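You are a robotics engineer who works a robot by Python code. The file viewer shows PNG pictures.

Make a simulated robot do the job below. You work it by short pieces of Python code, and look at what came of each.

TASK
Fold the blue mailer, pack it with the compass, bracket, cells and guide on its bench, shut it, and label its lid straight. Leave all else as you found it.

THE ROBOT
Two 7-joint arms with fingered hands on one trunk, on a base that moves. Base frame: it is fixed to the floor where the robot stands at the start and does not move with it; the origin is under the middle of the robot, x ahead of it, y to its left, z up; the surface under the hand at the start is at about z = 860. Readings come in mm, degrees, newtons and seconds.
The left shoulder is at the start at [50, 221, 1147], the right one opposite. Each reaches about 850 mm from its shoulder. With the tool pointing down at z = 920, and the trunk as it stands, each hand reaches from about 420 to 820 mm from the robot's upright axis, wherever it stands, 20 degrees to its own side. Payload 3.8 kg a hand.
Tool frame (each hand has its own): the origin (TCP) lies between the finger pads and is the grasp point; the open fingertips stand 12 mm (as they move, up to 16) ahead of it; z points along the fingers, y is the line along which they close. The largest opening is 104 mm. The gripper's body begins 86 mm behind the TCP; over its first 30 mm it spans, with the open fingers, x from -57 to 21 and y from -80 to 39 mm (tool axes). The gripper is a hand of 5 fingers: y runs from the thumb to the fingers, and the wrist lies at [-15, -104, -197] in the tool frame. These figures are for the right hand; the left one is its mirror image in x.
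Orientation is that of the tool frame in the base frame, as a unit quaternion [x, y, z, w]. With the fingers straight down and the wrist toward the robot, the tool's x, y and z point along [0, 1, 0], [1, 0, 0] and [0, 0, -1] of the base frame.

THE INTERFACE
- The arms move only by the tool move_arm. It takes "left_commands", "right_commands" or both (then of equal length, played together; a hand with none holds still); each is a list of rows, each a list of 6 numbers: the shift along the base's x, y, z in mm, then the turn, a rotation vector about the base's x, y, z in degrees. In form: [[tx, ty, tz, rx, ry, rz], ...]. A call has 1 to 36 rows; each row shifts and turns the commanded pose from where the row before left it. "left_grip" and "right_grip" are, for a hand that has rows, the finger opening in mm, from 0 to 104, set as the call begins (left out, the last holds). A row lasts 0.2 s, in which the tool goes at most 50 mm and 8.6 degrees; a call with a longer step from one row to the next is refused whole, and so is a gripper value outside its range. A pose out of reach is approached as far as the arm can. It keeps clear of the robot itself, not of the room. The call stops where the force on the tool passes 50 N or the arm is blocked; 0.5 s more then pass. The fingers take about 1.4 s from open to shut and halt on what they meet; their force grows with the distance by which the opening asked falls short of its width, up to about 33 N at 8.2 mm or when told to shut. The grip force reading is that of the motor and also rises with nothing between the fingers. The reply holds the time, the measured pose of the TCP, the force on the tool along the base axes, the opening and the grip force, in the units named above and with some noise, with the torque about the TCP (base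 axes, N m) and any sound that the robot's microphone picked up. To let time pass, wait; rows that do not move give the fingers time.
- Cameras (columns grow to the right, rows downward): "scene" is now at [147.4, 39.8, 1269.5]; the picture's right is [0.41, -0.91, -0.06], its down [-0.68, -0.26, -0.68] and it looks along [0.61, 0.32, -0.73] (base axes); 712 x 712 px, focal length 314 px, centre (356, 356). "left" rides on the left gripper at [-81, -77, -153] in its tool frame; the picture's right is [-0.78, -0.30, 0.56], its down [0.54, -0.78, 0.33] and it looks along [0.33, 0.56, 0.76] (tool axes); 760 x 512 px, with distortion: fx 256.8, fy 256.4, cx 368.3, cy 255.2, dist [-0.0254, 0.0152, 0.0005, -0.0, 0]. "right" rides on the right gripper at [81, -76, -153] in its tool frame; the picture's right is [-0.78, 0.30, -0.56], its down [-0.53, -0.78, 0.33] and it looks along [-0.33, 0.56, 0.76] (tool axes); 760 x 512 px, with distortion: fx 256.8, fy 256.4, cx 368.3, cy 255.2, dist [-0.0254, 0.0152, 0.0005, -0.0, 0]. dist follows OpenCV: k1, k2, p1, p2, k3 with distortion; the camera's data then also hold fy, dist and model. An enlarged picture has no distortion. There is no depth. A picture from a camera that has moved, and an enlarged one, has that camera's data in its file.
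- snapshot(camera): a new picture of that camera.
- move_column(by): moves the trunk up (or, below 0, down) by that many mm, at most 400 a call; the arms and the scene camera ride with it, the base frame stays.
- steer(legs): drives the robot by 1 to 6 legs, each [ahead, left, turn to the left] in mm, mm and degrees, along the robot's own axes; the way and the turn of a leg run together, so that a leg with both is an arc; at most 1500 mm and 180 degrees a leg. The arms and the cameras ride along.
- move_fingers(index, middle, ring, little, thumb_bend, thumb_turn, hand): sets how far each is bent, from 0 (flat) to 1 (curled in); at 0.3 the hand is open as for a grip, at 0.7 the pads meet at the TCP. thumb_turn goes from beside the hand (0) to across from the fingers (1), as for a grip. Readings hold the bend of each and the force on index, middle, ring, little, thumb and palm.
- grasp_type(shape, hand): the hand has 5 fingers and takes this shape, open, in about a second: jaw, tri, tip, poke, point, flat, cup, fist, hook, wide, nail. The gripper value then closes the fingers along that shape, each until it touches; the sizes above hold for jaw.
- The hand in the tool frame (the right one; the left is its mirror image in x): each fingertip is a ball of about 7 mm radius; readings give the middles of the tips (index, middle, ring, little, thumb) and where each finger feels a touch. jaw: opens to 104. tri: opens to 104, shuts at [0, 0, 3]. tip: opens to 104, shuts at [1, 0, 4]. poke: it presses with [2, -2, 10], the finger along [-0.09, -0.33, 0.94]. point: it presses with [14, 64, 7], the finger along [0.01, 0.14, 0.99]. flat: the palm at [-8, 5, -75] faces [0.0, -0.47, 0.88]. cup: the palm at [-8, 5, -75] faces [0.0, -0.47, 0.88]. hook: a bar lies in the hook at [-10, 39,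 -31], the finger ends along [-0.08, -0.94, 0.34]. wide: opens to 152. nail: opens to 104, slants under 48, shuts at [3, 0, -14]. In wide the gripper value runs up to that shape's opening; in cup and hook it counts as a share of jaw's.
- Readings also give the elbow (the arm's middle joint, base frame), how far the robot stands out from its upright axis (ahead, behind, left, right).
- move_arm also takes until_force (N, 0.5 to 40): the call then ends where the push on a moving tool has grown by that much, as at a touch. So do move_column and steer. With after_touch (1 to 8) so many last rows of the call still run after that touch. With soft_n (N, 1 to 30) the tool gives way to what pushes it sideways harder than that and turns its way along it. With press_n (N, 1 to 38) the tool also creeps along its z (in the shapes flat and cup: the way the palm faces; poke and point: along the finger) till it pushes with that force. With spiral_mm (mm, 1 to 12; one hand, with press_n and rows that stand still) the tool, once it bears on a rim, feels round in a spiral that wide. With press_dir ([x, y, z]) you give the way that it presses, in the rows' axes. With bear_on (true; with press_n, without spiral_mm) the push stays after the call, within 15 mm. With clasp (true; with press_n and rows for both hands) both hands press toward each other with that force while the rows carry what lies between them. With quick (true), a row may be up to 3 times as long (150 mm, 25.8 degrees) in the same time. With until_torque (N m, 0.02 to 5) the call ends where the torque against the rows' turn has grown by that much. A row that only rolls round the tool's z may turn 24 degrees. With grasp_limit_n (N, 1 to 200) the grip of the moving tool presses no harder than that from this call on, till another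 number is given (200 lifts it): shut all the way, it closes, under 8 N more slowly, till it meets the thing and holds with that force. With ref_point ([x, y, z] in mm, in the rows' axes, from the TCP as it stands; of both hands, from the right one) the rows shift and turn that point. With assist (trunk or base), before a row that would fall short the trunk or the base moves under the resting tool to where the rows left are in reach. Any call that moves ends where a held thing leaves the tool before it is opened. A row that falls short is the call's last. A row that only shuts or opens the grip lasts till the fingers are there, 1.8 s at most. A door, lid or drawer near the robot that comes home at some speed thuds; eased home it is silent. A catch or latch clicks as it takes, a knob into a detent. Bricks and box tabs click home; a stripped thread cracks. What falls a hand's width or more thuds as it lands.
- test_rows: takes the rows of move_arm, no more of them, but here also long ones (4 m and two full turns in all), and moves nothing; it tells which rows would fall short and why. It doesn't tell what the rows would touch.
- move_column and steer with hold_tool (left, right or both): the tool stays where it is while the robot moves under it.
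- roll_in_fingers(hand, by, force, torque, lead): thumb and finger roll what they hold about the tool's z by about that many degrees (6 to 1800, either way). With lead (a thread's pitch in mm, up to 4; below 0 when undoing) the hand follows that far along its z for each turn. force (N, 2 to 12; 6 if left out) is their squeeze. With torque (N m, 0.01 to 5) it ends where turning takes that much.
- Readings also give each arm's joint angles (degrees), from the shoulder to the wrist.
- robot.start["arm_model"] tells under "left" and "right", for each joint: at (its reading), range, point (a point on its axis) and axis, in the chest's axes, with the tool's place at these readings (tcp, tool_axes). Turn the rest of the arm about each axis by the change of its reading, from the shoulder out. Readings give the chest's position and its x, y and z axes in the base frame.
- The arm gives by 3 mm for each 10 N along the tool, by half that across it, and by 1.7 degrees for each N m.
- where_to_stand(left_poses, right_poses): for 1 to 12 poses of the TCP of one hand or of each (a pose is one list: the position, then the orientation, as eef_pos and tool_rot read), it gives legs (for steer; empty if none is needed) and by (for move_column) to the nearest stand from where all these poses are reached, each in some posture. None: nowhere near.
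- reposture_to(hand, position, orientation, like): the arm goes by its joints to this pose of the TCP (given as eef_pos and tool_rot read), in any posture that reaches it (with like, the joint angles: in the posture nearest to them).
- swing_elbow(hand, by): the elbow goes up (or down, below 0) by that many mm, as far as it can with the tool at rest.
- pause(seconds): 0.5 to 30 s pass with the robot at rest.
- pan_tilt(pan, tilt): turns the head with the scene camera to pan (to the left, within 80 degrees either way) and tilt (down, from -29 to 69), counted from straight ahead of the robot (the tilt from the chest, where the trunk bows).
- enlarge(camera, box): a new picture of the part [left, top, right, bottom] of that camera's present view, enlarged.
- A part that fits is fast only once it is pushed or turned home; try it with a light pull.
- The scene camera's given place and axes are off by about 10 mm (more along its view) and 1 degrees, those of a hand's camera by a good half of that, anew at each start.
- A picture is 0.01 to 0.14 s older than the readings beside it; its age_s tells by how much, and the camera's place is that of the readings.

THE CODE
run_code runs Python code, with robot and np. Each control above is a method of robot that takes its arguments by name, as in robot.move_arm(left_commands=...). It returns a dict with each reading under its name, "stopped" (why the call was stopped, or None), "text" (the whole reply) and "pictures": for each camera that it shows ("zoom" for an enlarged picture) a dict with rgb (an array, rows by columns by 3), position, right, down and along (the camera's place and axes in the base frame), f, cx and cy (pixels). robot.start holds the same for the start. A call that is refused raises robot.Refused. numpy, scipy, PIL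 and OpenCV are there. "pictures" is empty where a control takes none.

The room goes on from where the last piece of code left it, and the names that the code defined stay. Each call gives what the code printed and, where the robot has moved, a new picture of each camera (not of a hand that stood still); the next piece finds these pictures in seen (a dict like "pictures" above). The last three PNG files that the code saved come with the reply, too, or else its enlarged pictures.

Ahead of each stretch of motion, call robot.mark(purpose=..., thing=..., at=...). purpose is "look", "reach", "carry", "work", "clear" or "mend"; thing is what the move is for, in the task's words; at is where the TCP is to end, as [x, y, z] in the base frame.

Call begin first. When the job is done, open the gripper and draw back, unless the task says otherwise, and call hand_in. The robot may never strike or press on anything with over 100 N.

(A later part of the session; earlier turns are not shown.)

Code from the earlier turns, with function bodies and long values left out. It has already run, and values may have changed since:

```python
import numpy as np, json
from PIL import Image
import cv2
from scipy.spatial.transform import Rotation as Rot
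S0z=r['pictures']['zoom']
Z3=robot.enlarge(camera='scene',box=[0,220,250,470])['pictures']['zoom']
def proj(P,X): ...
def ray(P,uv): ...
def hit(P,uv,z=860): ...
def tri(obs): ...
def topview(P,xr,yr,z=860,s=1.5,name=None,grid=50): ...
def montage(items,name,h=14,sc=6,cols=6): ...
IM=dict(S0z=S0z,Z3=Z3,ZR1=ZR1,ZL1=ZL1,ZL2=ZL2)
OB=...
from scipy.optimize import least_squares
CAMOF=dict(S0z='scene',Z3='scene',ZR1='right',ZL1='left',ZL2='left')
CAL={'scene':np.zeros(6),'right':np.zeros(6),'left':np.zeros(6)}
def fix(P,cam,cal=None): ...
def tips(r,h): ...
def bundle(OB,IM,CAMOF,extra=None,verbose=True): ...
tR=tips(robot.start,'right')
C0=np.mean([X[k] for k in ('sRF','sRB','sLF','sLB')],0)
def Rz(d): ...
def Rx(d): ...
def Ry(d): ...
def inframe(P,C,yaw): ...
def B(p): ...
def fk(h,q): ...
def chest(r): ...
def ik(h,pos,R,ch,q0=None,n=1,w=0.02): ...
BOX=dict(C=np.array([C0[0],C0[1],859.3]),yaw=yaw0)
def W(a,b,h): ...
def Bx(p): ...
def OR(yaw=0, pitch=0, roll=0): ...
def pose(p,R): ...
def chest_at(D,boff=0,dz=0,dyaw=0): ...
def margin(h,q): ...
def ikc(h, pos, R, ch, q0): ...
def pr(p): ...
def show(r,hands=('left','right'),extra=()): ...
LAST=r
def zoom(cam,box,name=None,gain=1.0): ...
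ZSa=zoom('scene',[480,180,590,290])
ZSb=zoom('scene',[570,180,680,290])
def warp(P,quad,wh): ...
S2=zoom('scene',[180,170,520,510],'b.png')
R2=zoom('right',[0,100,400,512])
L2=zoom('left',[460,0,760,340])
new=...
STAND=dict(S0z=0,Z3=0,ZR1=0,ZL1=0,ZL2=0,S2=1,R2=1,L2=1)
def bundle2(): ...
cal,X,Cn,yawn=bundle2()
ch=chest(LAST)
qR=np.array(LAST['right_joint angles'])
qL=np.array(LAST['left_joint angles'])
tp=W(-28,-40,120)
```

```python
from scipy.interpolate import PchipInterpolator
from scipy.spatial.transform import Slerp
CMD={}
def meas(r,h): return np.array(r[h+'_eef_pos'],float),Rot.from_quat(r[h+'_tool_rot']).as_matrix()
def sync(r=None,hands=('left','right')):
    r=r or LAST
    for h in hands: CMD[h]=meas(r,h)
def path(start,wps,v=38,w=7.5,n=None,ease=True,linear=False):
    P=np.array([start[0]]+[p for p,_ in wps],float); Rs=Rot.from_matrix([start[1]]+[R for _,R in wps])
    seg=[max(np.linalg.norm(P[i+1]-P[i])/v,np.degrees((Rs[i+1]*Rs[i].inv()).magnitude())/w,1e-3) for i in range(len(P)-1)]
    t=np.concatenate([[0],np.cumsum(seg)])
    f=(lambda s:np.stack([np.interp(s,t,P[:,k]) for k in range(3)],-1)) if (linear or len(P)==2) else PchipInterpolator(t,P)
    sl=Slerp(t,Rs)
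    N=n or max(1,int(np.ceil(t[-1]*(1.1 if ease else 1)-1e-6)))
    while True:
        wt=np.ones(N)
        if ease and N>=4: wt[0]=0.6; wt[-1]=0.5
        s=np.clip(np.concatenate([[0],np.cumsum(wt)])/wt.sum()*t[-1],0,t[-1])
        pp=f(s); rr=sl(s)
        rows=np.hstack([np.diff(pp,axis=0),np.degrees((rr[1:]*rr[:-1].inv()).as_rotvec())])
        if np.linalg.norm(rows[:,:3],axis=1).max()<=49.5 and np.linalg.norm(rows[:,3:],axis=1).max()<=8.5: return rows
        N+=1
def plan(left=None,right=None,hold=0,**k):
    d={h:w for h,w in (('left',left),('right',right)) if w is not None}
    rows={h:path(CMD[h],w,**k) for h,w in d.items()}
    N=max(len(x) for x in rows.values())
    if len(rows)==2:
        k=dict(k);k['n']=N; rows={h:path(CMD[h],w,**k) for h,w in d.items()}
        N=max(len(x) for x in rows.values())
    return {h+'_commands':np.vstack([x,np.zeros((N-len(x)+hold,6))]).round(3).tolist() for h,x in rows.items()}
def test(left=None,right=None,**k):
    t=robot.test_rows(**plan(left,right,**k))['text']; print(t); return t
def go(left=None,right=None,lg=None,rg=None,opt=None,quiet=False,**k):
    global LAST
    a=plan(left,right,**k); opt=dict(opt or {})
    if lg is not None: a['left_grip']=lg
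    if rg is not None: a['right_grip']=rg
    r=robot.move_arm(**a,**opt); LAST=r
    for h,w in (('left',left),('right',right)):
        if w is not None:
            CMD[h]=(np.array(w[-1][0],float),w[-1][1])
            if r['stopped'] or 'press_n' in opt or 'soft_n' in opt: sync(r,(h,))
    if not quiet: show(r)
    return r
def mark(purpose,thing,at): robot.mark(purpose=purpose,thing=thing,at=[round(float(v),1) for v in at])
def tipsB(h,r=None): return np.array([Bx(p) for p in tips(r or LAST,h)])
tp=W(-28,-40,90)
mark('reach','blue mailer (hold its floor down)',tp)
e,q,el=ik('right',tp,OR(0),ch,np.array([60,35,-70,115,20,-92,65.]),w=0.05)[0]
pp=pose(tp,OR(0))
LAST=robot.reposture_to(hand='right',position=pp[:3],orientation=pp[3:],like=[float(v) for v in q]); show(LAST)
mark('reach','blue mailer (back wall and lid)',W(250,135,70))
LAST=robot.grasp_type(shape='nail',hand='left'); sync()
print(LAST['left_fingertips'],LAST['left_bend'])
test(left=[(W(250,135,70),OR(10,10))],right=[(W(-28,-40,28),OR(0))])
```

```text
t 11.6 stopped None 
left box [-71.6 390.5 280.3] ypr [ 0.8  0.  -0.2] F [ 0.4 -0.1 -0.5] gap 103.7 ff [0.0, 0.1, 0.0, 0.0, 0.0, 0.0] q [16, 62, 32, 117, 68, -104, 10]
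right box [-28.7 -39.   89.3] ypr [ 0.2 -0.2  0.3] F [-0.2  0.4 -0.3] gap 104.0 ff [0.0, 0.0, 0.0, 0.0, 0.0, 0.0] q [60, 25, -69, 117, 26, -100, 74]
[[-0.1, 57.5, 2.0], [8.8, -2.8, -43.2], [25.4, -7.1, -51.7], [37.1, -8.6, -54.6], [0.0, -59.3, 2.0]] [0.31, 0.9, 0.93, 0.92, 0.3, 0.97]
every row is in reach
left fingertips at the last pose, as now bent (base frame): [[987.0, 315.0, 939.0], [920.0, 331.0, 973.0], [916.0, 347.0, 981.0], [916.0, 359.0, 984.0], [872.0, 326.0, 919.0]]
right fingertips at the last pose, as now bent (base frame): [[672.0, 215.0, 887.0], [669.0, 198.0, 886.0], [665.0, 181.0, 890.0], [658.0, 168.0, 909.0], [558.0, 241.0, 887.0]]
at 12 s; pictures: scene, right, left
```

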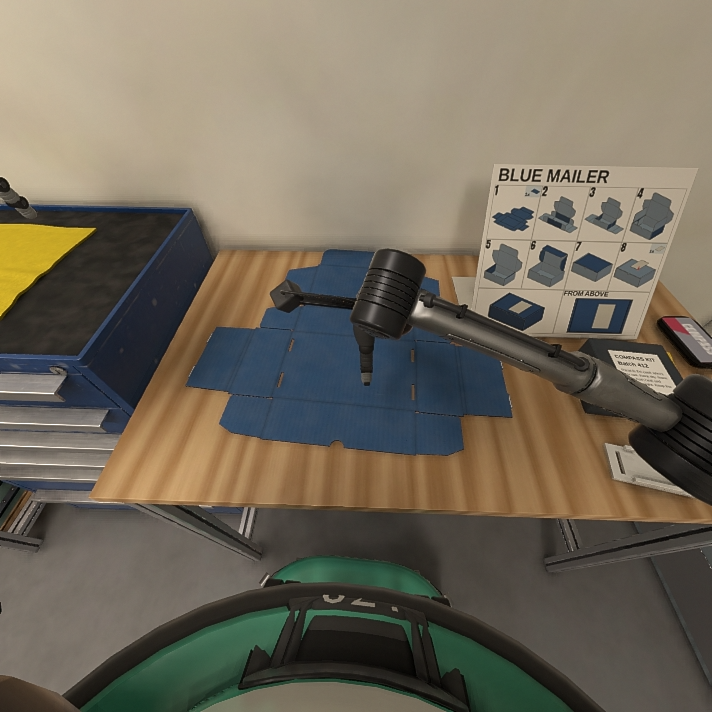

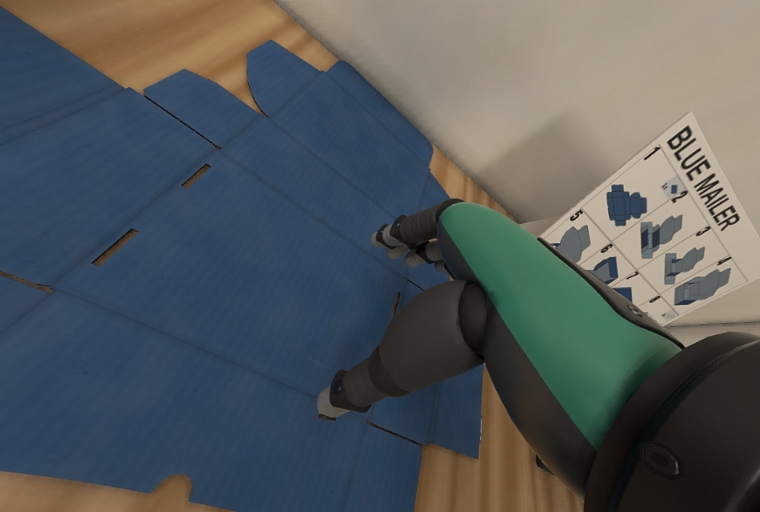

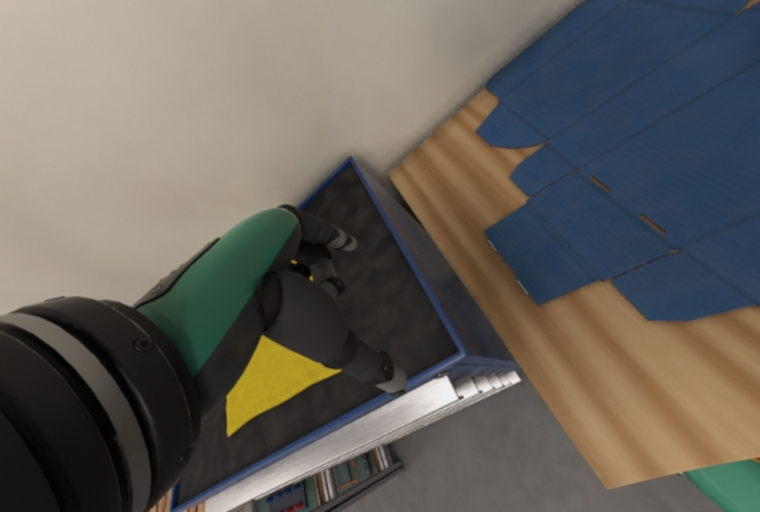

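```python
ZSheet=zoom('scene',[465,155,705,345])
r=go(left=[(W(130,230,170),OR(6,6)),(W(262,128,45),OR(10,8))],right=[(W(-28,-40,30),OR(0))],lg=40,rg=20)
print(r['left_fingertips'],r['left_bend']);print(r['right_fingertips'])
print(tipsB('left'))
Za=zoom('left',[330,210,450,340],'a.png',1.5)
Zb=zoom('scene',[250,190,370,310],'b.png',1.5)
Zc=zoom('right',[180,0,340,110],'c.png',1.5)
```

```text
t 16.1 stopped None 
left box [262.1 128.1  43.6] ypr [10.   7.9  0.2] F [ 0.4 -0.9  0. ] gap 40.7 ff [0.0, 0.0, 0.1, 0.1, 0.0, 0.0] q [62, 12, -41, 50, 15, -58, 36]
right box [-25.8 -41.   31.3] ypr [-0.3 -0.  -0.3] F [0.5 0.5 0.4] gap 21.1 ff [0.1, 0.0, 0.0, 0.1, 0.1, 0.0] q [55, 26, -73, 113, 20, -93, 75]
  | left joints allow a turn about the tool's z of: [50.0, -40.0]
  | right joints allow a turn about the tool's z of: [100.0, -230.0]
[[-0.4, 26.6, -14.0], [9.5, -3.7, -46.6], [25.5, -7.5, -56.3], [37.2, -8.2, -61.8], [-1.0, -27.3, -15.4]] [0.64, 0.93, 0.95, 0.96, 0.43, 1.0]
[[6.2, 16.9, 3.9], [-11.3, 18.1, 3.4], [-27.3, 16.8, 0.3], [-42.5, 19.8, -11.9], [0.2, -17.6, 2.2]]
[[286.17 131.92  61.14]
 [250.48 135.53  89.28]
 [242.66 150.36  98.42]
 [239.19 161.6  103.82]
 [233.52 121.99  55.08]]
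at 16 s; pictures: scene, right, left, a.png, b.png, c.png
```

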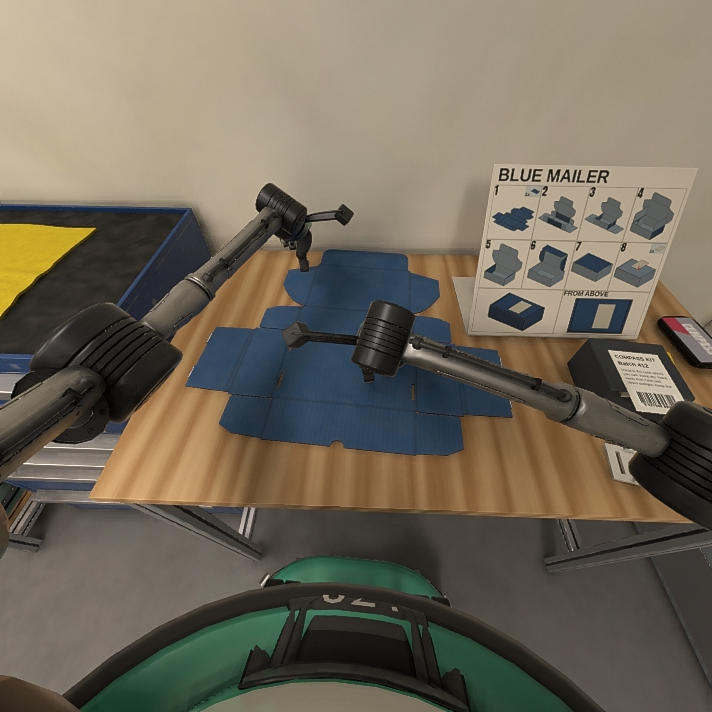

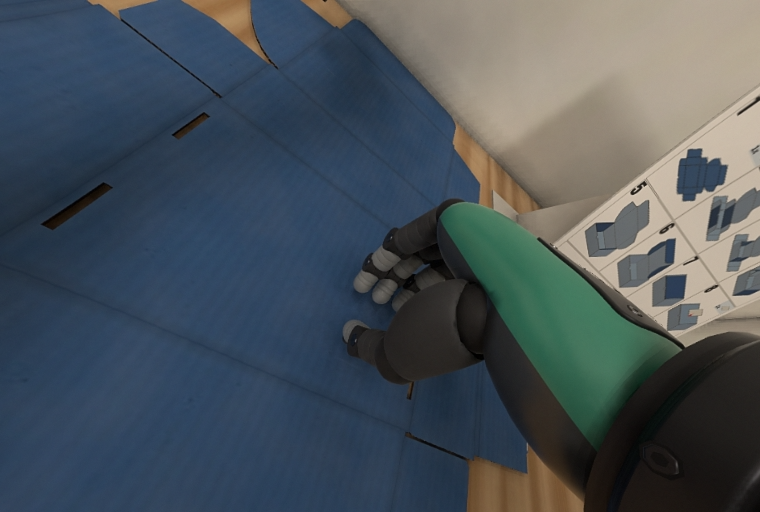

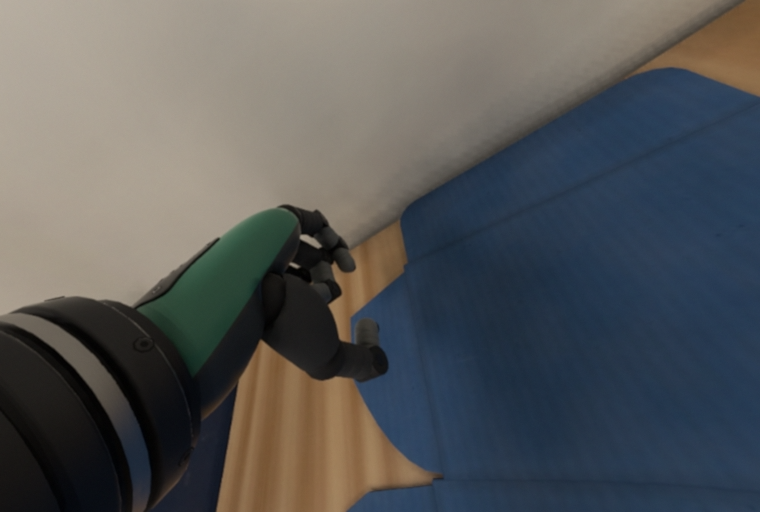

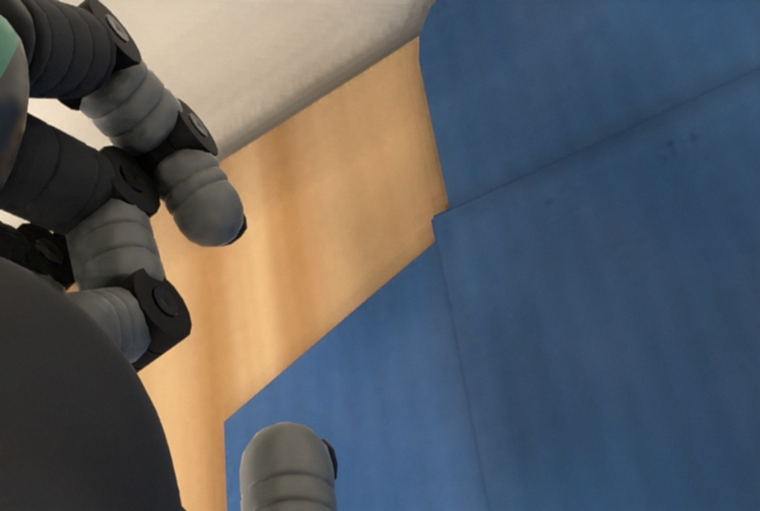

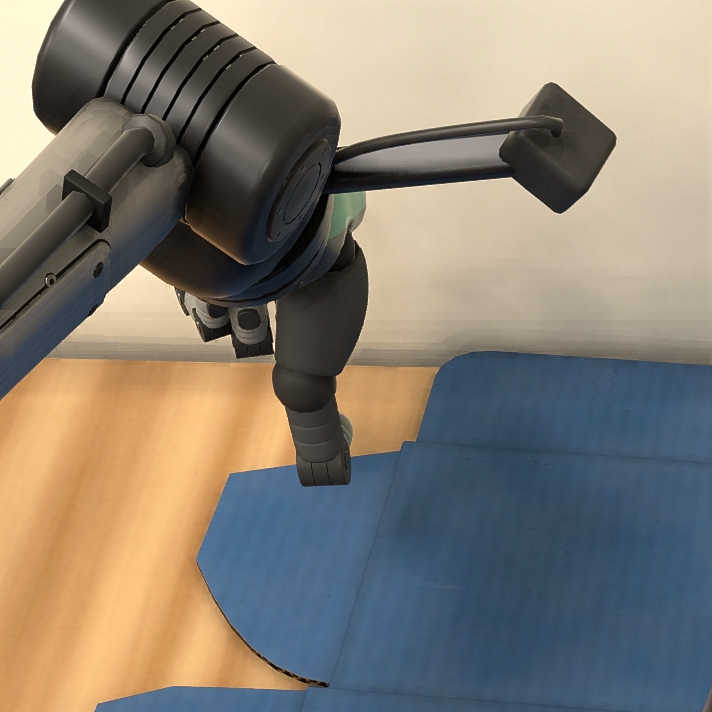

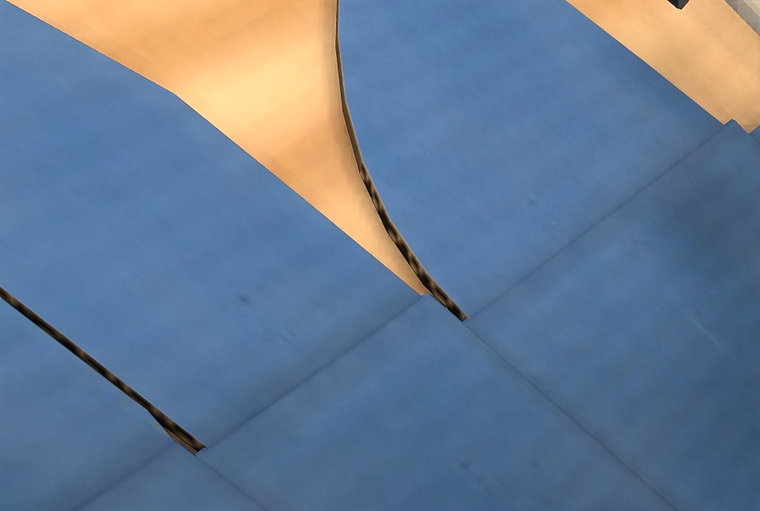

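```python
mark('work','blue mailer (hold its floor down)',W(-28,-40,12))
r=go(right=[(W(-28,-40,17),OR(0))],hold=4,opt=dict(press_n=11,bear_on=True))
print(tipsB('right'))
mark('reach','blue mailer (back wall and lid)',W(285,125,-2))
LAST=robot.move_fingers(thumb_turn=0.75,hand='left'); show(LAST); print(LAST['left_fingertips'],LAST['left_bend'])
test(left=[(W(290,126,-4),OR(12,2))])
```

```text
t 17.4 stopped None 
left box [260.2 128.1  45.7] ypr [10.   8.   0.2] F [-0.8  0.2  0.1] gap 40.7 ff [0.0, 0.0, 0.0, 0.1, 0.1, 0.0] q [62, 12, -41, 50, 15, -58, 36]
right box [-27.3 -42.1  15.4] ypr [-0.4  0.3  0. ] F [-1.  -0.5 10.9] gap 20.2 ff [1.3, 0.0, 0.0, 0.0, 10.3, 0.0] q [53, 26, -74, 112, 18, -91, 76]
  | right joints allow a turn about the tool's z of: [40.0, -230.0]
[[-10.32 -35.99  11.6 ]
 [ -9.24 -53.5   12.09]
 [-10.66 -69.49  15.17]
 [ -7.83 -84.72  27.38]
 [-43.77 -42.67  12.81]]
t 19.3 stopped None 
left box [265.6 129.6  44.9] ypr [10.   8.   0.2] F [ 0.1  0.5 -0.5] gap 51.5 ff [0.0, 0.0, 0.0, 0.0, 0.0, 0.0] q [63, 12, -41, 49, 15, -57, 36]
right box [-26.6 -40.9  14.7] ypr [-0.3  0.2  0. ] F [ 1.2 -2.2 11.8] gap 20.0 ff [0.1, 0.1, 0.1, 0.0, 11.9, 0.0] q [53, 26, -74, 112, 18, -91, 76]
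[[-0.4, 26.6, -14.0], [9.5, -3.7, -46.6], [25.5, -7.5, -56.3], [37.2, -8.2, -61.8], [-35.2, -29.1, -20.3]] [0.64, 0.93, 0.95, 0.96, 0.43, 0.77]
left hand would fall short: row 2 (row 2: the arm is stretched; short by 19.0 mm and 2.0 degrees; the last pose is in reach with the trunk moved by -150.0 mm; with assist the robot looks for a place from which the rows are in reach)
left fingertips at the last pose, as now bent (base frame): [[992.0, 299.0, 872.0], [961.0, 311.0, 904.0], [959.0, 327.0, 913.0], [958.0, 339.0, 919.0], [934.0, 267.0, 877.0]]
at 19 s; pictures: scene, right, left
```

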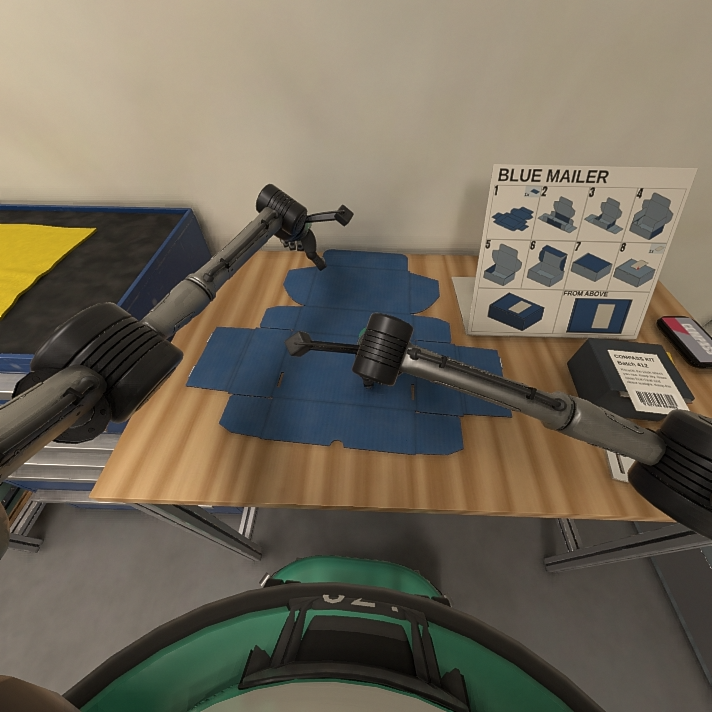

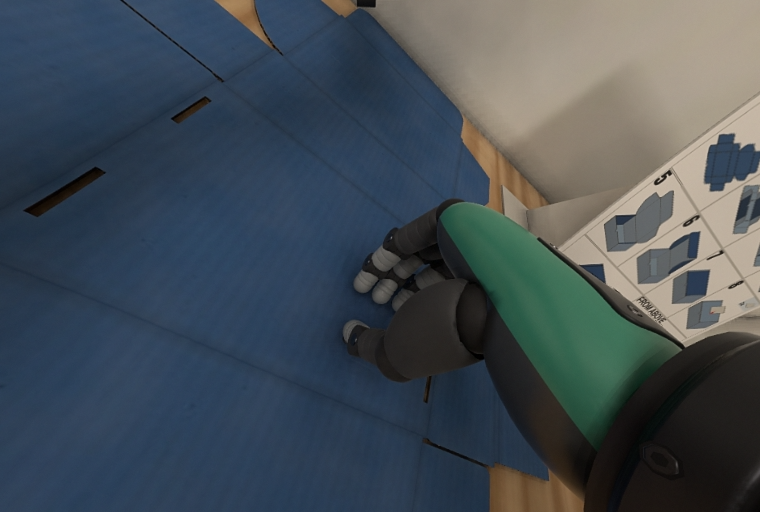

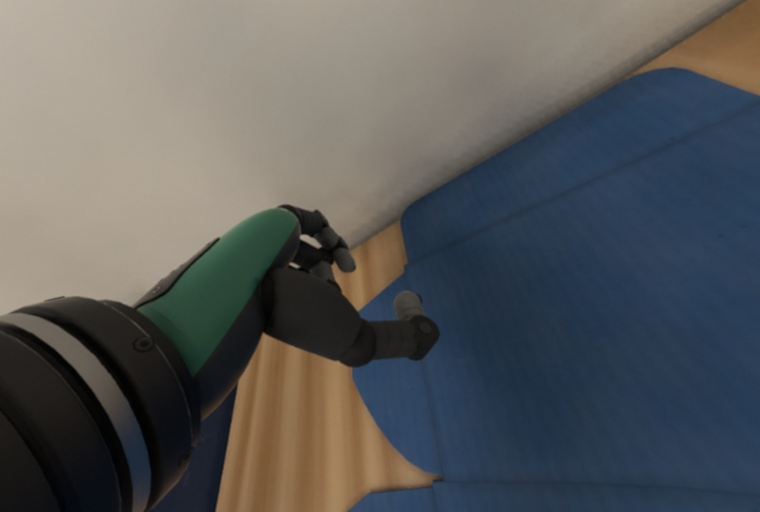

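```python
for y,pt in ((12,5),(12,8),(12,11),(0,5),(0,8)):
    print(y,pt,robot.test_rows(**plan(left=[(W(284,126,-2),OR(y,pt))]))['text'].split('\n')[0][:200])
r=robot.snapshot(camera='left'); print(r.keys())
Za=zoom('left',[330,210,450,340],'a.png',1.5)
F=fix(Za,'left')
print(LAST['chest position'],LAST['left_eef_pos'],Za['position'])
```

```text
12 5 left hand would fall short: row 2 (row 2: the arm is stretched; short by 6.0 mm and 0.0 degrees; the last pose is in reach with the trunk moved by -100.0 mm; with assist the robot looks for a place fr
12 8 every row is in reach
12 11 every row is in reach
0 5 left hand would fall short: row 2 (row 2: the arm is stretched; short by 4.0 mm and 1.0 degrees; the last pose is in reach with the trunk moved by -100.0 mm; with assist the robot looks for a place fr
0 8 every row is in reach
dict_keys(['stopped', 'text', 'taken', 'pictures'])
[179.3, 334.6, 1212.6] [943.2, 310.5, 905.9] [ 837.9  238.4 1045.4]
at 19 s; pictures: scene, a.png
```

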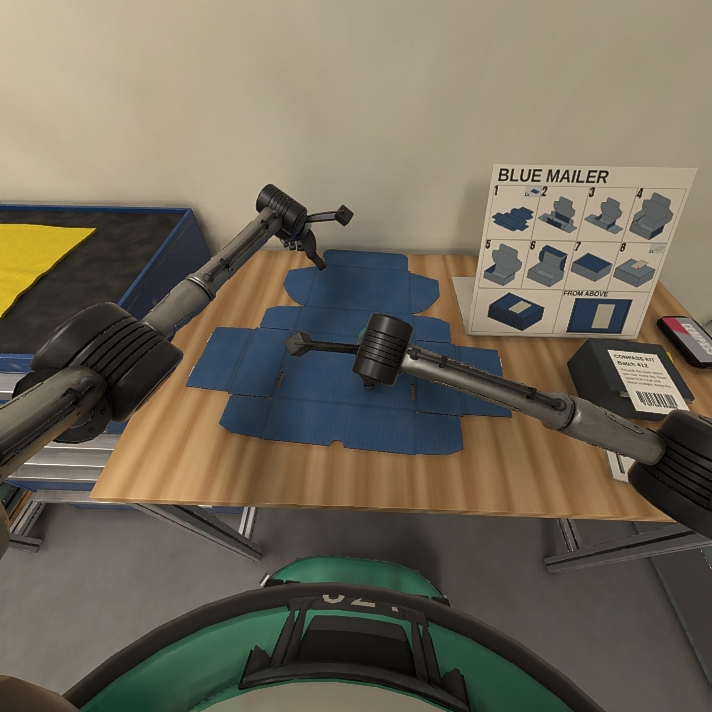

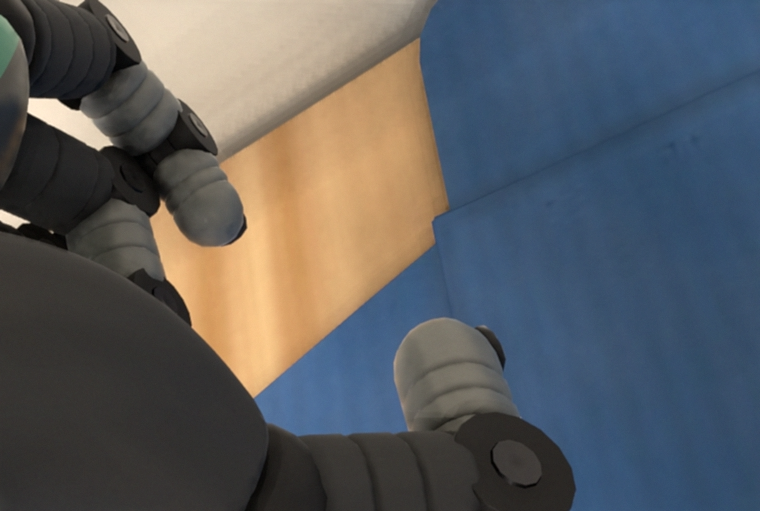

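```python
print(LAST['robot x, y, heading'],LAST['chest axes'])
for i in range(3):
    LAST=robot.pause(seconds=0.5); print(LAST['robot x, y, heading'],LAST['chest position'],Bx(LAST['left_eef_pos']),Bx(LAST['right_eef_pos']),LAST['right_ft_force'],LAST['left_ft_force'],LAST['left_joint angles'])
Za=zoom('left',[330,210,450,340],'a.png',1.5); print(Za['position'])
```

```text
[190.7, 331.6, -14.6] [[0.9641, -0.254, -0.0778], [0.2548, 0.967, 0.0002], [0.0752, -0.02, 0.997]]
[190.7, 331.6, -14.6] [179.2, 334.6, 1212.6] [265.58 129.62  45.1 ] [-26.56 -40.95  14.7 ] [0.2, -2.0, 12.2] [-0.5, 0.4, -0.2] [62.7, 12.0, -41.1, 49.5, 15.2, -57.3, 36.2]
[190.7, 331.6, -14.6] [179.2, 334.6, 1212.6] [265.53 129.81  45.  ] [-26.56 -40.95  14.7 ] [0.5, -1.6, 11.6] [-0.3, -1.4, -0.7] [62.7, 12.0, -41.1, 49.5, 15.2, -57.4, 36.2]
[190.7, 331.6, -14.6] [178.9, 334.6, 1213.8] [265.72 129.86  44.8 ] [-25.31 -42.47  14.  ] [1.3, -1.5, 10.3] [-0.3, -0.8, -0.1] [62.7, 12.0, -41.1, 49.5, 15.2, -57.4, 36.2]
[ 838.1  238.6 1045.4]
at 21 s; pictures: scene, right, a.png
```

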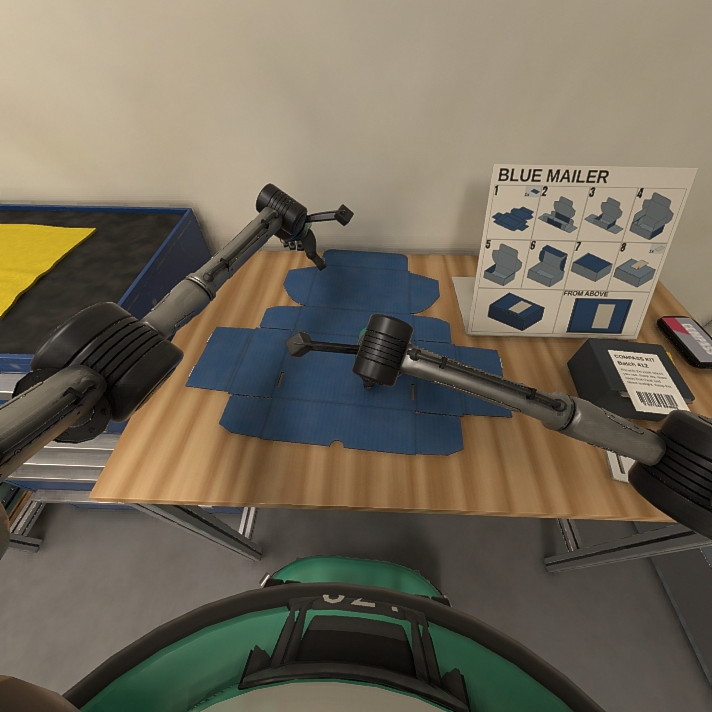

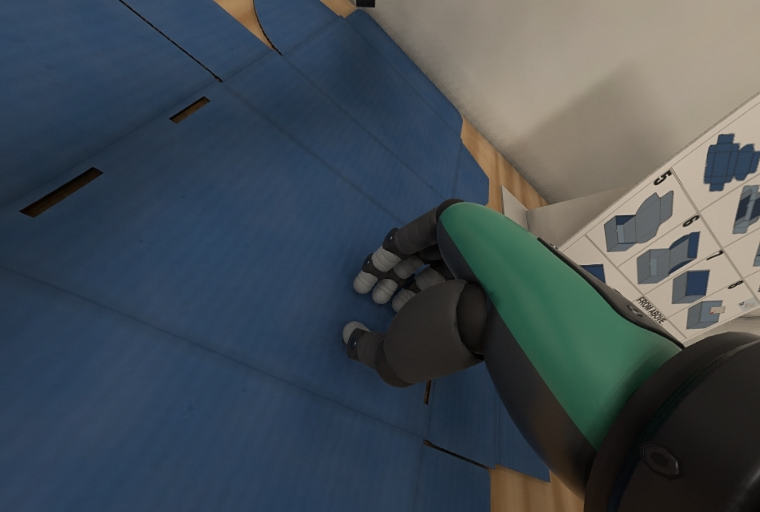

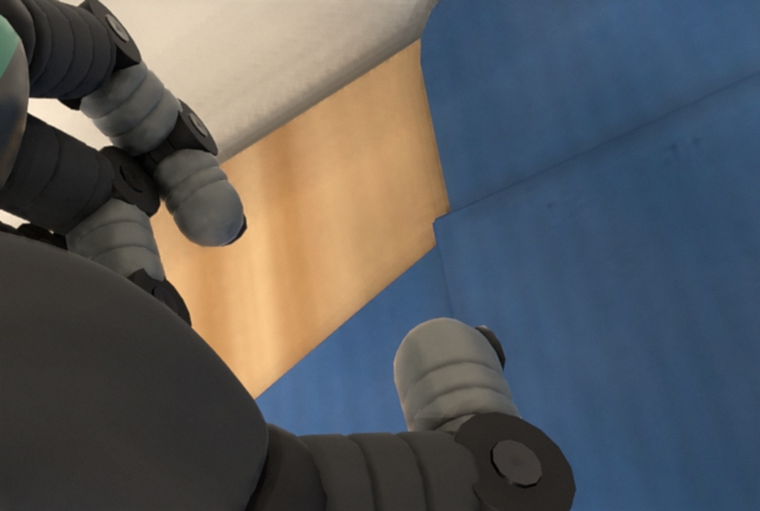

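```python
mark('reach','blue mailer (back wall and lid)',W(288,124,8))
LAST=robot.steer(legs=[[35,0,0]],hold_tool='both'); show(LAST,extra=('robot x',)); sync()
r=go(left=[(W(286,122,10),OR(14,2))],hold=2)
print(tipsB('left'))
Za=zoom('left',[330,230,430,310],'a.png',1.5)
F=fix(Za,'left'); print(proj(F,tips(LAST,'left')[0]),proj(F,W(311.5,115.3,3.5)),proj(F,W(282,183,3.5)))
```

```text
t 22.8 stopped stopped in leg 1: the held thing left the tool; the commanded pose is now the measured one 
left box [262.4 129.9  46.5] ypr [10.   8.   0.2] F [ 0.2 -0.3  0.9] gap 51.5 ff [0.0, 0.1, 0.0, 0.0, 0.1, 0.1] q [62, 13, -41, 52, 15, -58, 36]
right box [-38.9 -41.4  13.9] ypr [-0.1  0.1  0.2] F [-3.  -0.4 13.1] gap 19.4 ff [0.0, 0.0, 0.0, 0.0, 12.7, 0.1] q [52, 26, -74, 115, 17, -92, 77]
  | robot x, y, heading: [192.1, 333.0, -14.5]
  | stopped in leg 1: the held thing left the tool; the commanded pose is now the measured one
t 23.8 stopped None 
left box [281.7 123.8  16.8] ypr [13.1  3.4 -0.1] F [-0.4 -0.2  1. ] gap 51.5 ff [0.0, 0.1, 0.0, 0.0, 0.1, 0.0] q [73, 0, -40, 19, 16, -48, 33]
right box [-38.5 -41.2  14.8] ypr [-0.3  0.2  0. ] F [-3.2 -1.3  9.9] gap 21.0 ff [3.1, 0.1, 0.0, 0.0, 6.8, 0.1] q [52, 26, -74, 115, 17, -92, 77]
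  | left hand out of reach, approached as far as the arm can: row 2 (row 2: the arm is stretched; short by 10.0 mm and 2.0 degrees)
  | left joints allow a turn about the tool's z of: [20.0, 0.0]
[[306.86 129.31  32.36]
 [273.26 131.69  63.08]
 [265.36 146.29  72.52]
 [261.7  157.46  77.95]
 [260.25  82.71  35.39]]
[221.82 236.31] [436.33 245.36] [ 63.63 581.57]
at 24 s; pictures: scene, right, left, a.png
```

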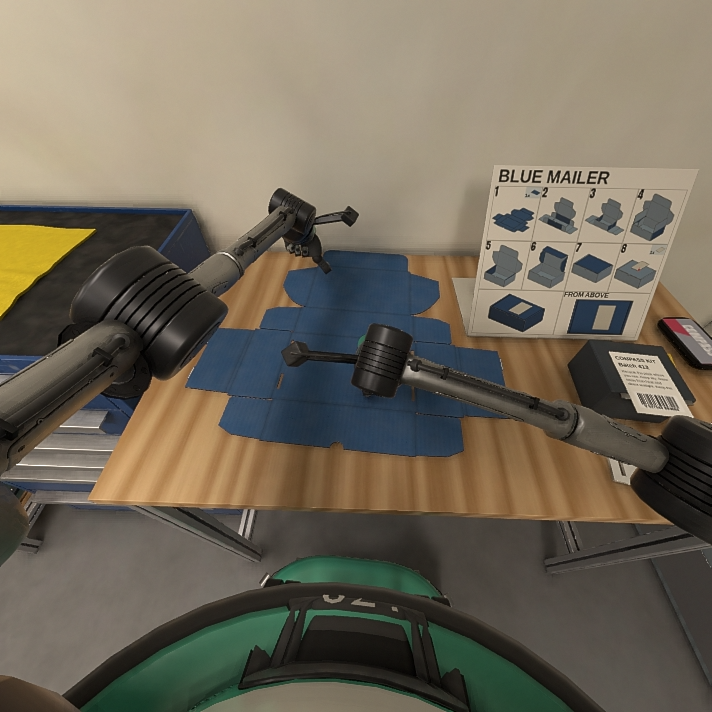

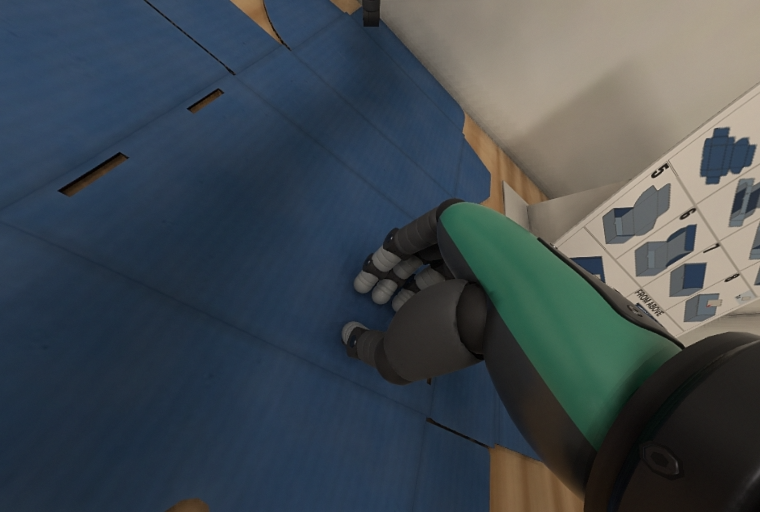

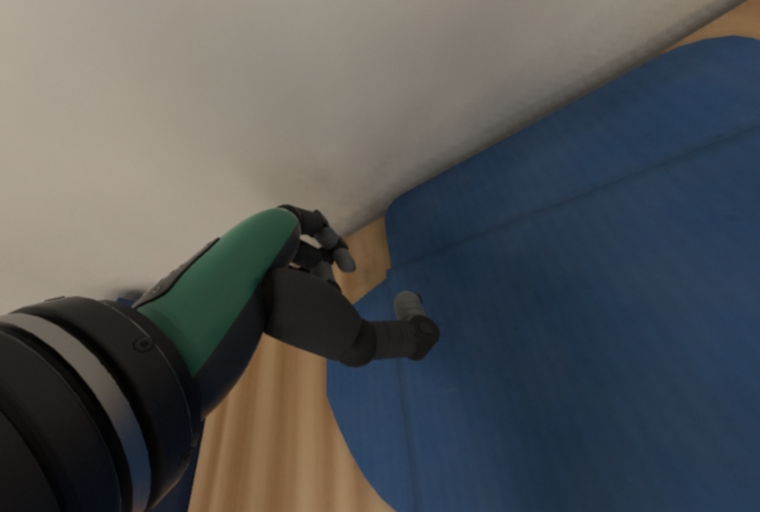

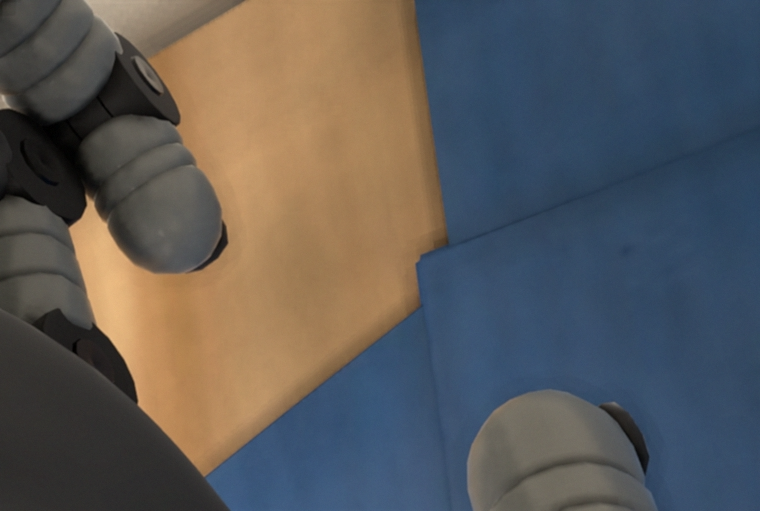

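```python
sync()
mark('mend','blue mailer (hold its floor down)',W(-28,-40,20))
r=go(right=[(W(-28,-40,22),OR(0))],quiet=True)
mark('reach','blue mailer (back wall and lid)',W(286,122,10))
LAST=robot.steer(legs=[[38,0,0]],hold_tool='both'); show(LAST,extra=('robot x',)); sync()
if not LAST['stopped']:
    mark('work','blue mailer (hold its floor down)',W(-28,-40,14))
    r=go(right=[(W(-28,-40,17),OR(0,-4))],hold=4,opt=dict(press_n=11,bear_on=True))
    Za=zoom('left',[330,230,430,310],'a.png',1.5)
    F=fix(Za,'left'); print(tipsB('left'),proj(F,tips(LAST,'left')),proj(F,W(311.5,115.3,3.5)),proj(Za,tips(LAST,'left')),Za['f'])
```

```text
t 26.3 stopped None 
left box [280.8 123.8  17.6] ypr [13.4  3.5 -0. ] F [-0.4 -0.2 -0.3] gap 51.5 ff [0.1, 0.0, 0.0, 0.0, 0.0, 0.0] q [60, 12, -40, 51, 14, -62, 39]
right box [-29.8 -40.8  18.8] ypr [ 0.1  0.1 -0.1] F [-0.5  0.5 -0.3] gap 20.5 ff [0.0, 0.0, 0.0, 0.0, 0.0, 0.0] q [50, 27, -75, 120, 15, -96, 78]
  | robot x, y, heading: [226.9, 320.2, -14.9]
t 27.9 stopped None 
left box [280.3 124.   16.9] ypr [13.3  3.4  0.1] F [-0.1  0.4  0. ] gap 51.5 ff [0.1, 0.0, 0.0, 0.0, 0.0, 0.0] q [60, 12, -40, 51, 14, -62, 39]
right box [-25.2 -39.5  14. ] ypr [ 0.  -3.3  0.2] F [ 1.1 -4.5 12.7] gap 20.5 ff [8.1, 4.3, 0.1, 0.0, 0.0, 0.0] q [50, 26, -73, 117, 19, -96, 76]
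  | right joints allow a turn about the tool's z of: [30.0, -240.0]
[[305.47 129.48  32.45]
 [271.88 131.68  63.21]
 [263.95 146.23  72.69]
 [260.26 157.37  78.15]
 [259.    82.73  35.4 ]] [[ 211.2   235.8 ]
 [  16.99  432.74]
 [-161.55  525.71]
 [-285.86  579.13]
 [ 603.63  493.49]] [427.47 235.22] [[ 165.44  246.62]
 [ -49.68  461.6 ]
 [-244.39  562.04]
 [-379.79  619.44]
 [ 578.6   531.58]] 1634.6
at 28 s; pictures: scene, right, a.png
```

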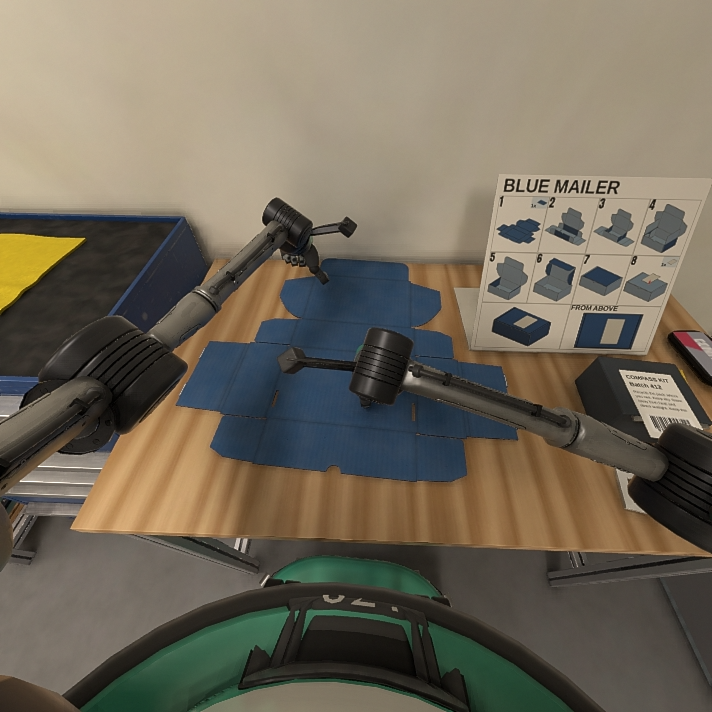

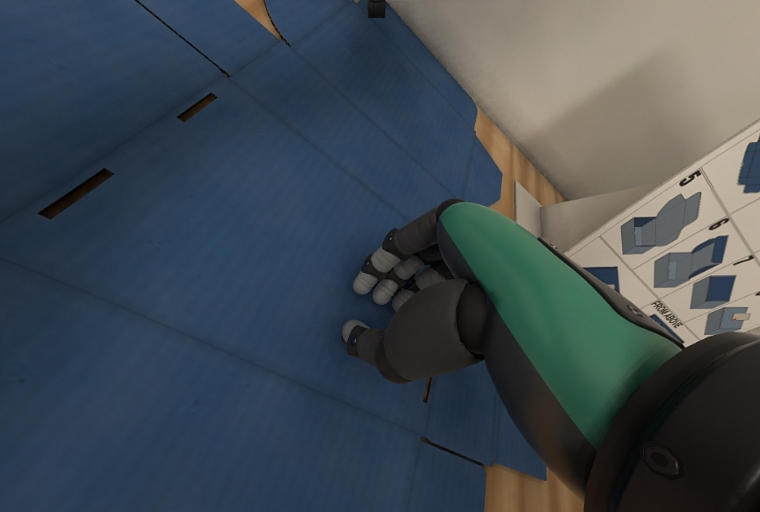

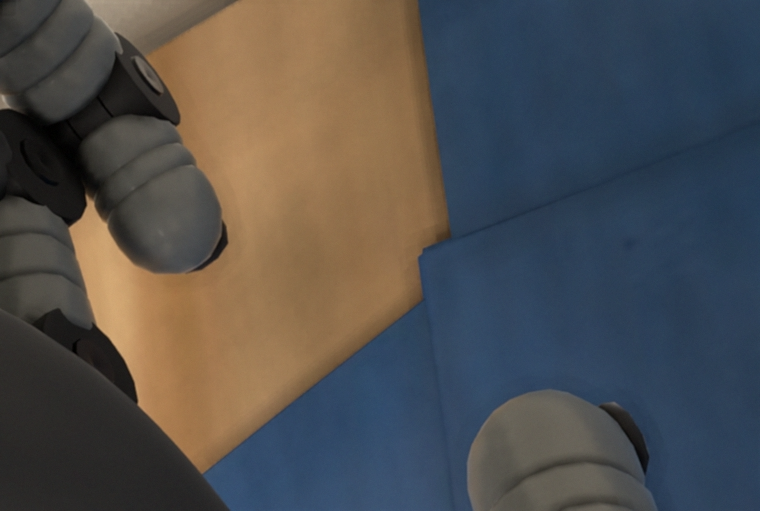

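```python
ZaL=Za; tL3=tips(LAST,'left'); tR3=tips(LAST,'right')
ZR3=zoom('right',[320,240,430,360],'a.png',1.8)
S3=zoom('scene',[170,190,530,550],'b.png',1.3)
R3=zoom('right',[20,0,400,260],'c.png',1.5)
print(proj(ZR3,tR3),ZR3['f'])
```

```text
[[336.7  159.85]
 [419.85 202.89]
 [491.9  246.33]
 [597.91 257.79]
 [314.13 353.42]] 1087.6
at 28 s; pictures: a.png, b.png, c.png
```

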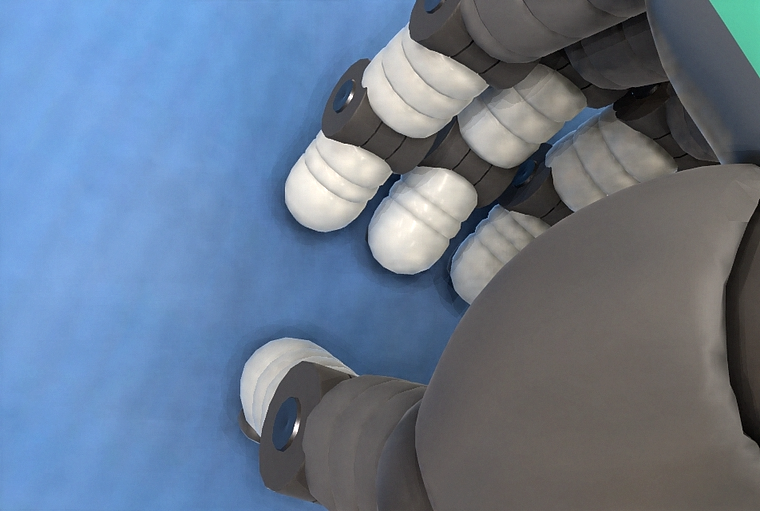

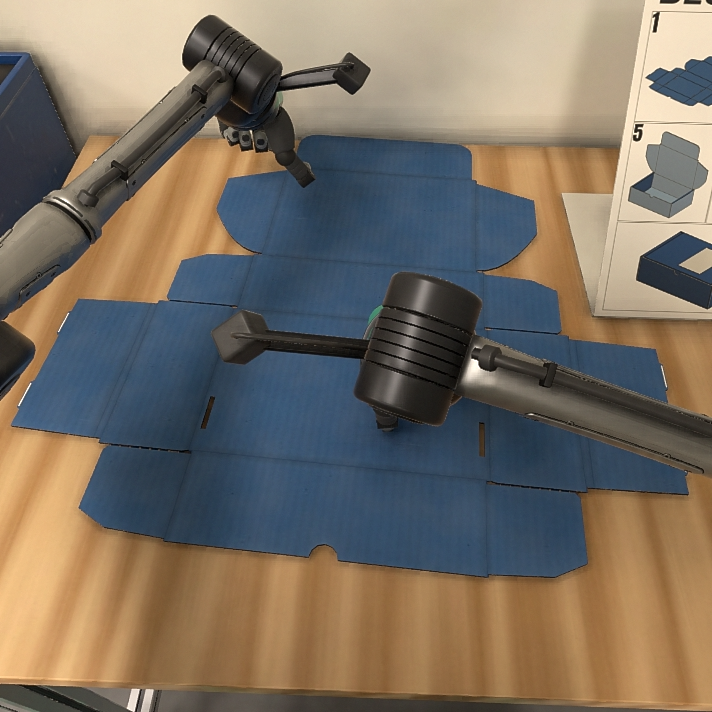

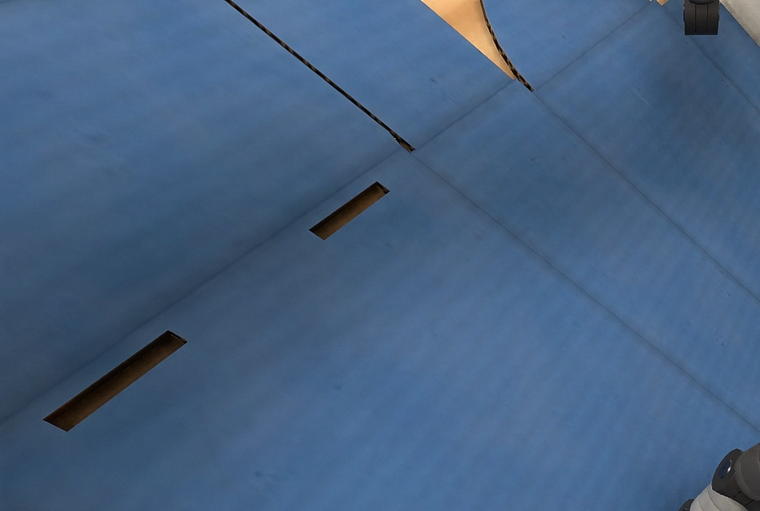

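```python
IM.update(S3=S3,R3=R3,L3=ZaL); CAMOF.update(S3='scene',R3='right',L3='left'); STAND.update(S3=2,R3=2,L3=2)
new={'S3':dict(sLF=(208.5,413),sRF=(482,439.5),RflapF=(688,494),RflapB=(656,349),LflapB=(78,299),LflapF=(11,426),earFR1=(588,564),earFR2=(556,577),earBR1=(556,291),earFL1=(79,508),earBL1=(181,260),wingR1=(534,200),wingL1=(228,178),wingL2=(217,208),fwR=(488,575),fwL=(164,540),lidR=(476,180)),
'R3':dict(sLF=(115,380.5),sLB=(349.5,210)),'L3':dict(lidL=(420,254))}
for c,d in new.items():
    for k,uv in d.items(): OB.setdefault(k,{})[c]=uv
KNOWN=[(ZaL,'left',(165,217),tL3[0],8),(ZaL,'left',(555,474),tL3[4],10),(ZR3,'right',(322,195),tR3[0],6),(ZR3,'right',(408,236),tR3[1],6),(ZR3,'right',(290,386),tR3[4],8),
       (S0z,'scene',(661,448),tR[4],2.5),(Z3,'scene',(606,292),tR[4],3),(Z3,'scene',(599,149),tR[1],3),(Z3,'scene',(631,138),tR[2],3)]
SYM={'sRF':('s',-1,-1),'sRB':('s',1,-1),'sLF':('s',-1,1),'sLB':('s',1,1),'RflapF':('f',-1,-1),'RflapB':('f',1,-1),'LflapF':('f',-1,1),'LflapB':('f',1,1),'earFR1':('e1',-1,-1),'earFL1':('e1',-1,1),'earBR1':('e1',1,-1),'earBL1':('e1',1,1),'earFR2':('e2',-1,-1),'wingR1':('w1',1,-1),'wingL1':('w1',1,1),'wingR2':('w2',1,-1),'wingL2':('w2',1,1),'fwR':('fw',-1,-1),'fwL':('fw',-1,1),'owRF':('ow',-1,-1),'owRB':('ow',1,-1),'lidR':('lid',1,-1),'lidL':('lid',1,1)}
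M0=dict(s=(42,120),f=(73.2,285.7),e1=(138.7,198.3),e2=(151,173.8),w1=(282,183),w2=(225.8,182.6),fw=(156.3,123.5),ow=(80.2,204.8),lid=(311.7,115.3))
def bundle3():
    cams=['scene','right','left']; mk=list(M0)
    def un(p): return {c:p[6*i:6*i+6] for i,c in enumerate(cams)},p[18:27].reshape(3,3),p[27],dict(zip(mk,p[28:].reshape(-1,2)))
    def X(k,e,z,M):
        m,sa,sb=SYM[k]; return Rz(e[2])@np.array([sa*M[m][0],sb*M[m][1],0])+[e[0],e[1],z]
    def f(p,v=False):
        cal,E,z,M=un(p); res=[]
        F={c:fix(IM[c],CAMOF[c],cal) for c in IM}
        for k in SYM:
            for c,uv in OB[k].items(): res+=list((proj(F[c],X(k,E[STAND[c]],z,M))-uv)/max(0.8,IM[c]['f']/700))
        if v: print('rms',np.sqrt(np.mean(np.square(res))))
        for P,cam,uv,Xk,s in KNOWN:
            e=(proj(fix(P,cam,cal),Xk)-uv); res+=list(e/s)
            if v: print(cam,e)
        res+=list(cal['scene']/[6,6,10,.7,.7,.7]); res+=list(cal['right']/[3.5,3.5,6,.45,.45,.45]); res+=list(cal['left']/[3.5,3.5,6,.45,.45,.45])
        res+=list((E[0]-E[1])/[8,8,.7])+list((E[2]-E[1])/[4,4,.7])+[(z-864.3)/0.8]
        return np.array(res)
    s=least_squares(f,np.concatenate([CAL[c] for c in cams]+[[652,257,-15.6]*3,[863]]+[M0[k] for k in mk]),loss='soft_l1')
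    f(s.x,True); print(un(s.x)); return un(s.x)
cal,E,ztop,M=bundle3()
```

```text
rms 0.8268688779363457
left [15.64  2.68]
left [9.58 0.89]
right [ -3.35 -16.58]
right [  0.68 -11.99]
right [2.17 3.39]
scene [-0.14  0.3 ]
scene [1.47 0.33]
scene [2.24 1.11]
scene [1.35 1.32]
({'scene': array([ 4.03,  1.02, -6.6 , -0.65,  0.47, -0.71]), 'right': array([ 4.  , -0.69, 13.44,  0.39, -0.33,  0.18]), 'left': array([ 2.45,  3.79, -9.94,  0.27, -0.98,  0.22])}, array([[648.78, 257.76, -15.82],
       [651.07, 257.1 , -15.57],
       [649.94, 256.99, -15.53]]), np.float64(861.6323992344761), {'s': array([ 42.36, 119.54]), 'f': array([ 73.08, 284.67]), 'e1': array([138.22, 197.52]), 'e2': array([150.66, 172.94]), 'w1': array([281.05, 182.57]), 'w2': array([224.23, 181.88]), 'fw': array([155.99, 122.98]), 'ow': array([ 80.11, 203.95]), 'lid': array([309.98, 114.94])})
at 28 s; pictures: none, as the robot has not moved
```

```python
CAL.update(cal); BOX.update(C=np.array([E[2][0],E[2][1],860.0]),yaw=float(E[2][2]))
FL=fix(ZaL,'left'); print([np.round(Bx(hit(FL,uv,861.6)),1) for uv in ((420,254),(424,298),(203,473))])
def at_tip(c,R,t): return (W(*c)-R@np.array(t,float),R)
iL=LAST['left_fingertips'][0]
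sync(hands=('left',))
RL=OR(14,2)
mark('reach','blue mailer (back wall and lid)',at_tip((309,130,9),RL,iL)[0])
r=go(left=[at_tip((309,130,13),RL,iL)],quiet=True)
r=go(left=[CMD['left']],n=4,opt=dict(press_n=3)); print(tipsB('left')[[0,4]])
Za=zoom('left',[330,230,430,310],'a.png',1.5)
```

```text
[array([310. , 115. ,   1.6]), array([303.6, 115.2,   1.6]), array([290. , 153.2,   1.6])]
t 29.9 stopped None 
left box [282.9 124.8  -6.7] ypr [13.8  2.  -0.4] F [-0.2  0.6 -0.8] gap 51.5 ff [0.0, 0.1, 0.0, 0.1, 0.0, 0.0] q [60, 10, -40, 45, 14, -59, 39]
right box [-25.2 -37.7  16. ] ypr [ 0.1 -3.5  0.1] F [-1.4 -2.8 10.5] gap 21.1 ff [9.3, 0.6, 0.0, 0.0, 0.1, 0.0] q [50, 26, -73, 117, 19, -96, 76]
  | left joints allow a turn about the tool's z of: [50.0, -30.0]
[[308.29 130.7    8.24]
 [262.25  83.65  12.78]]
at 30 s; pictures: scene, left, a.png
```

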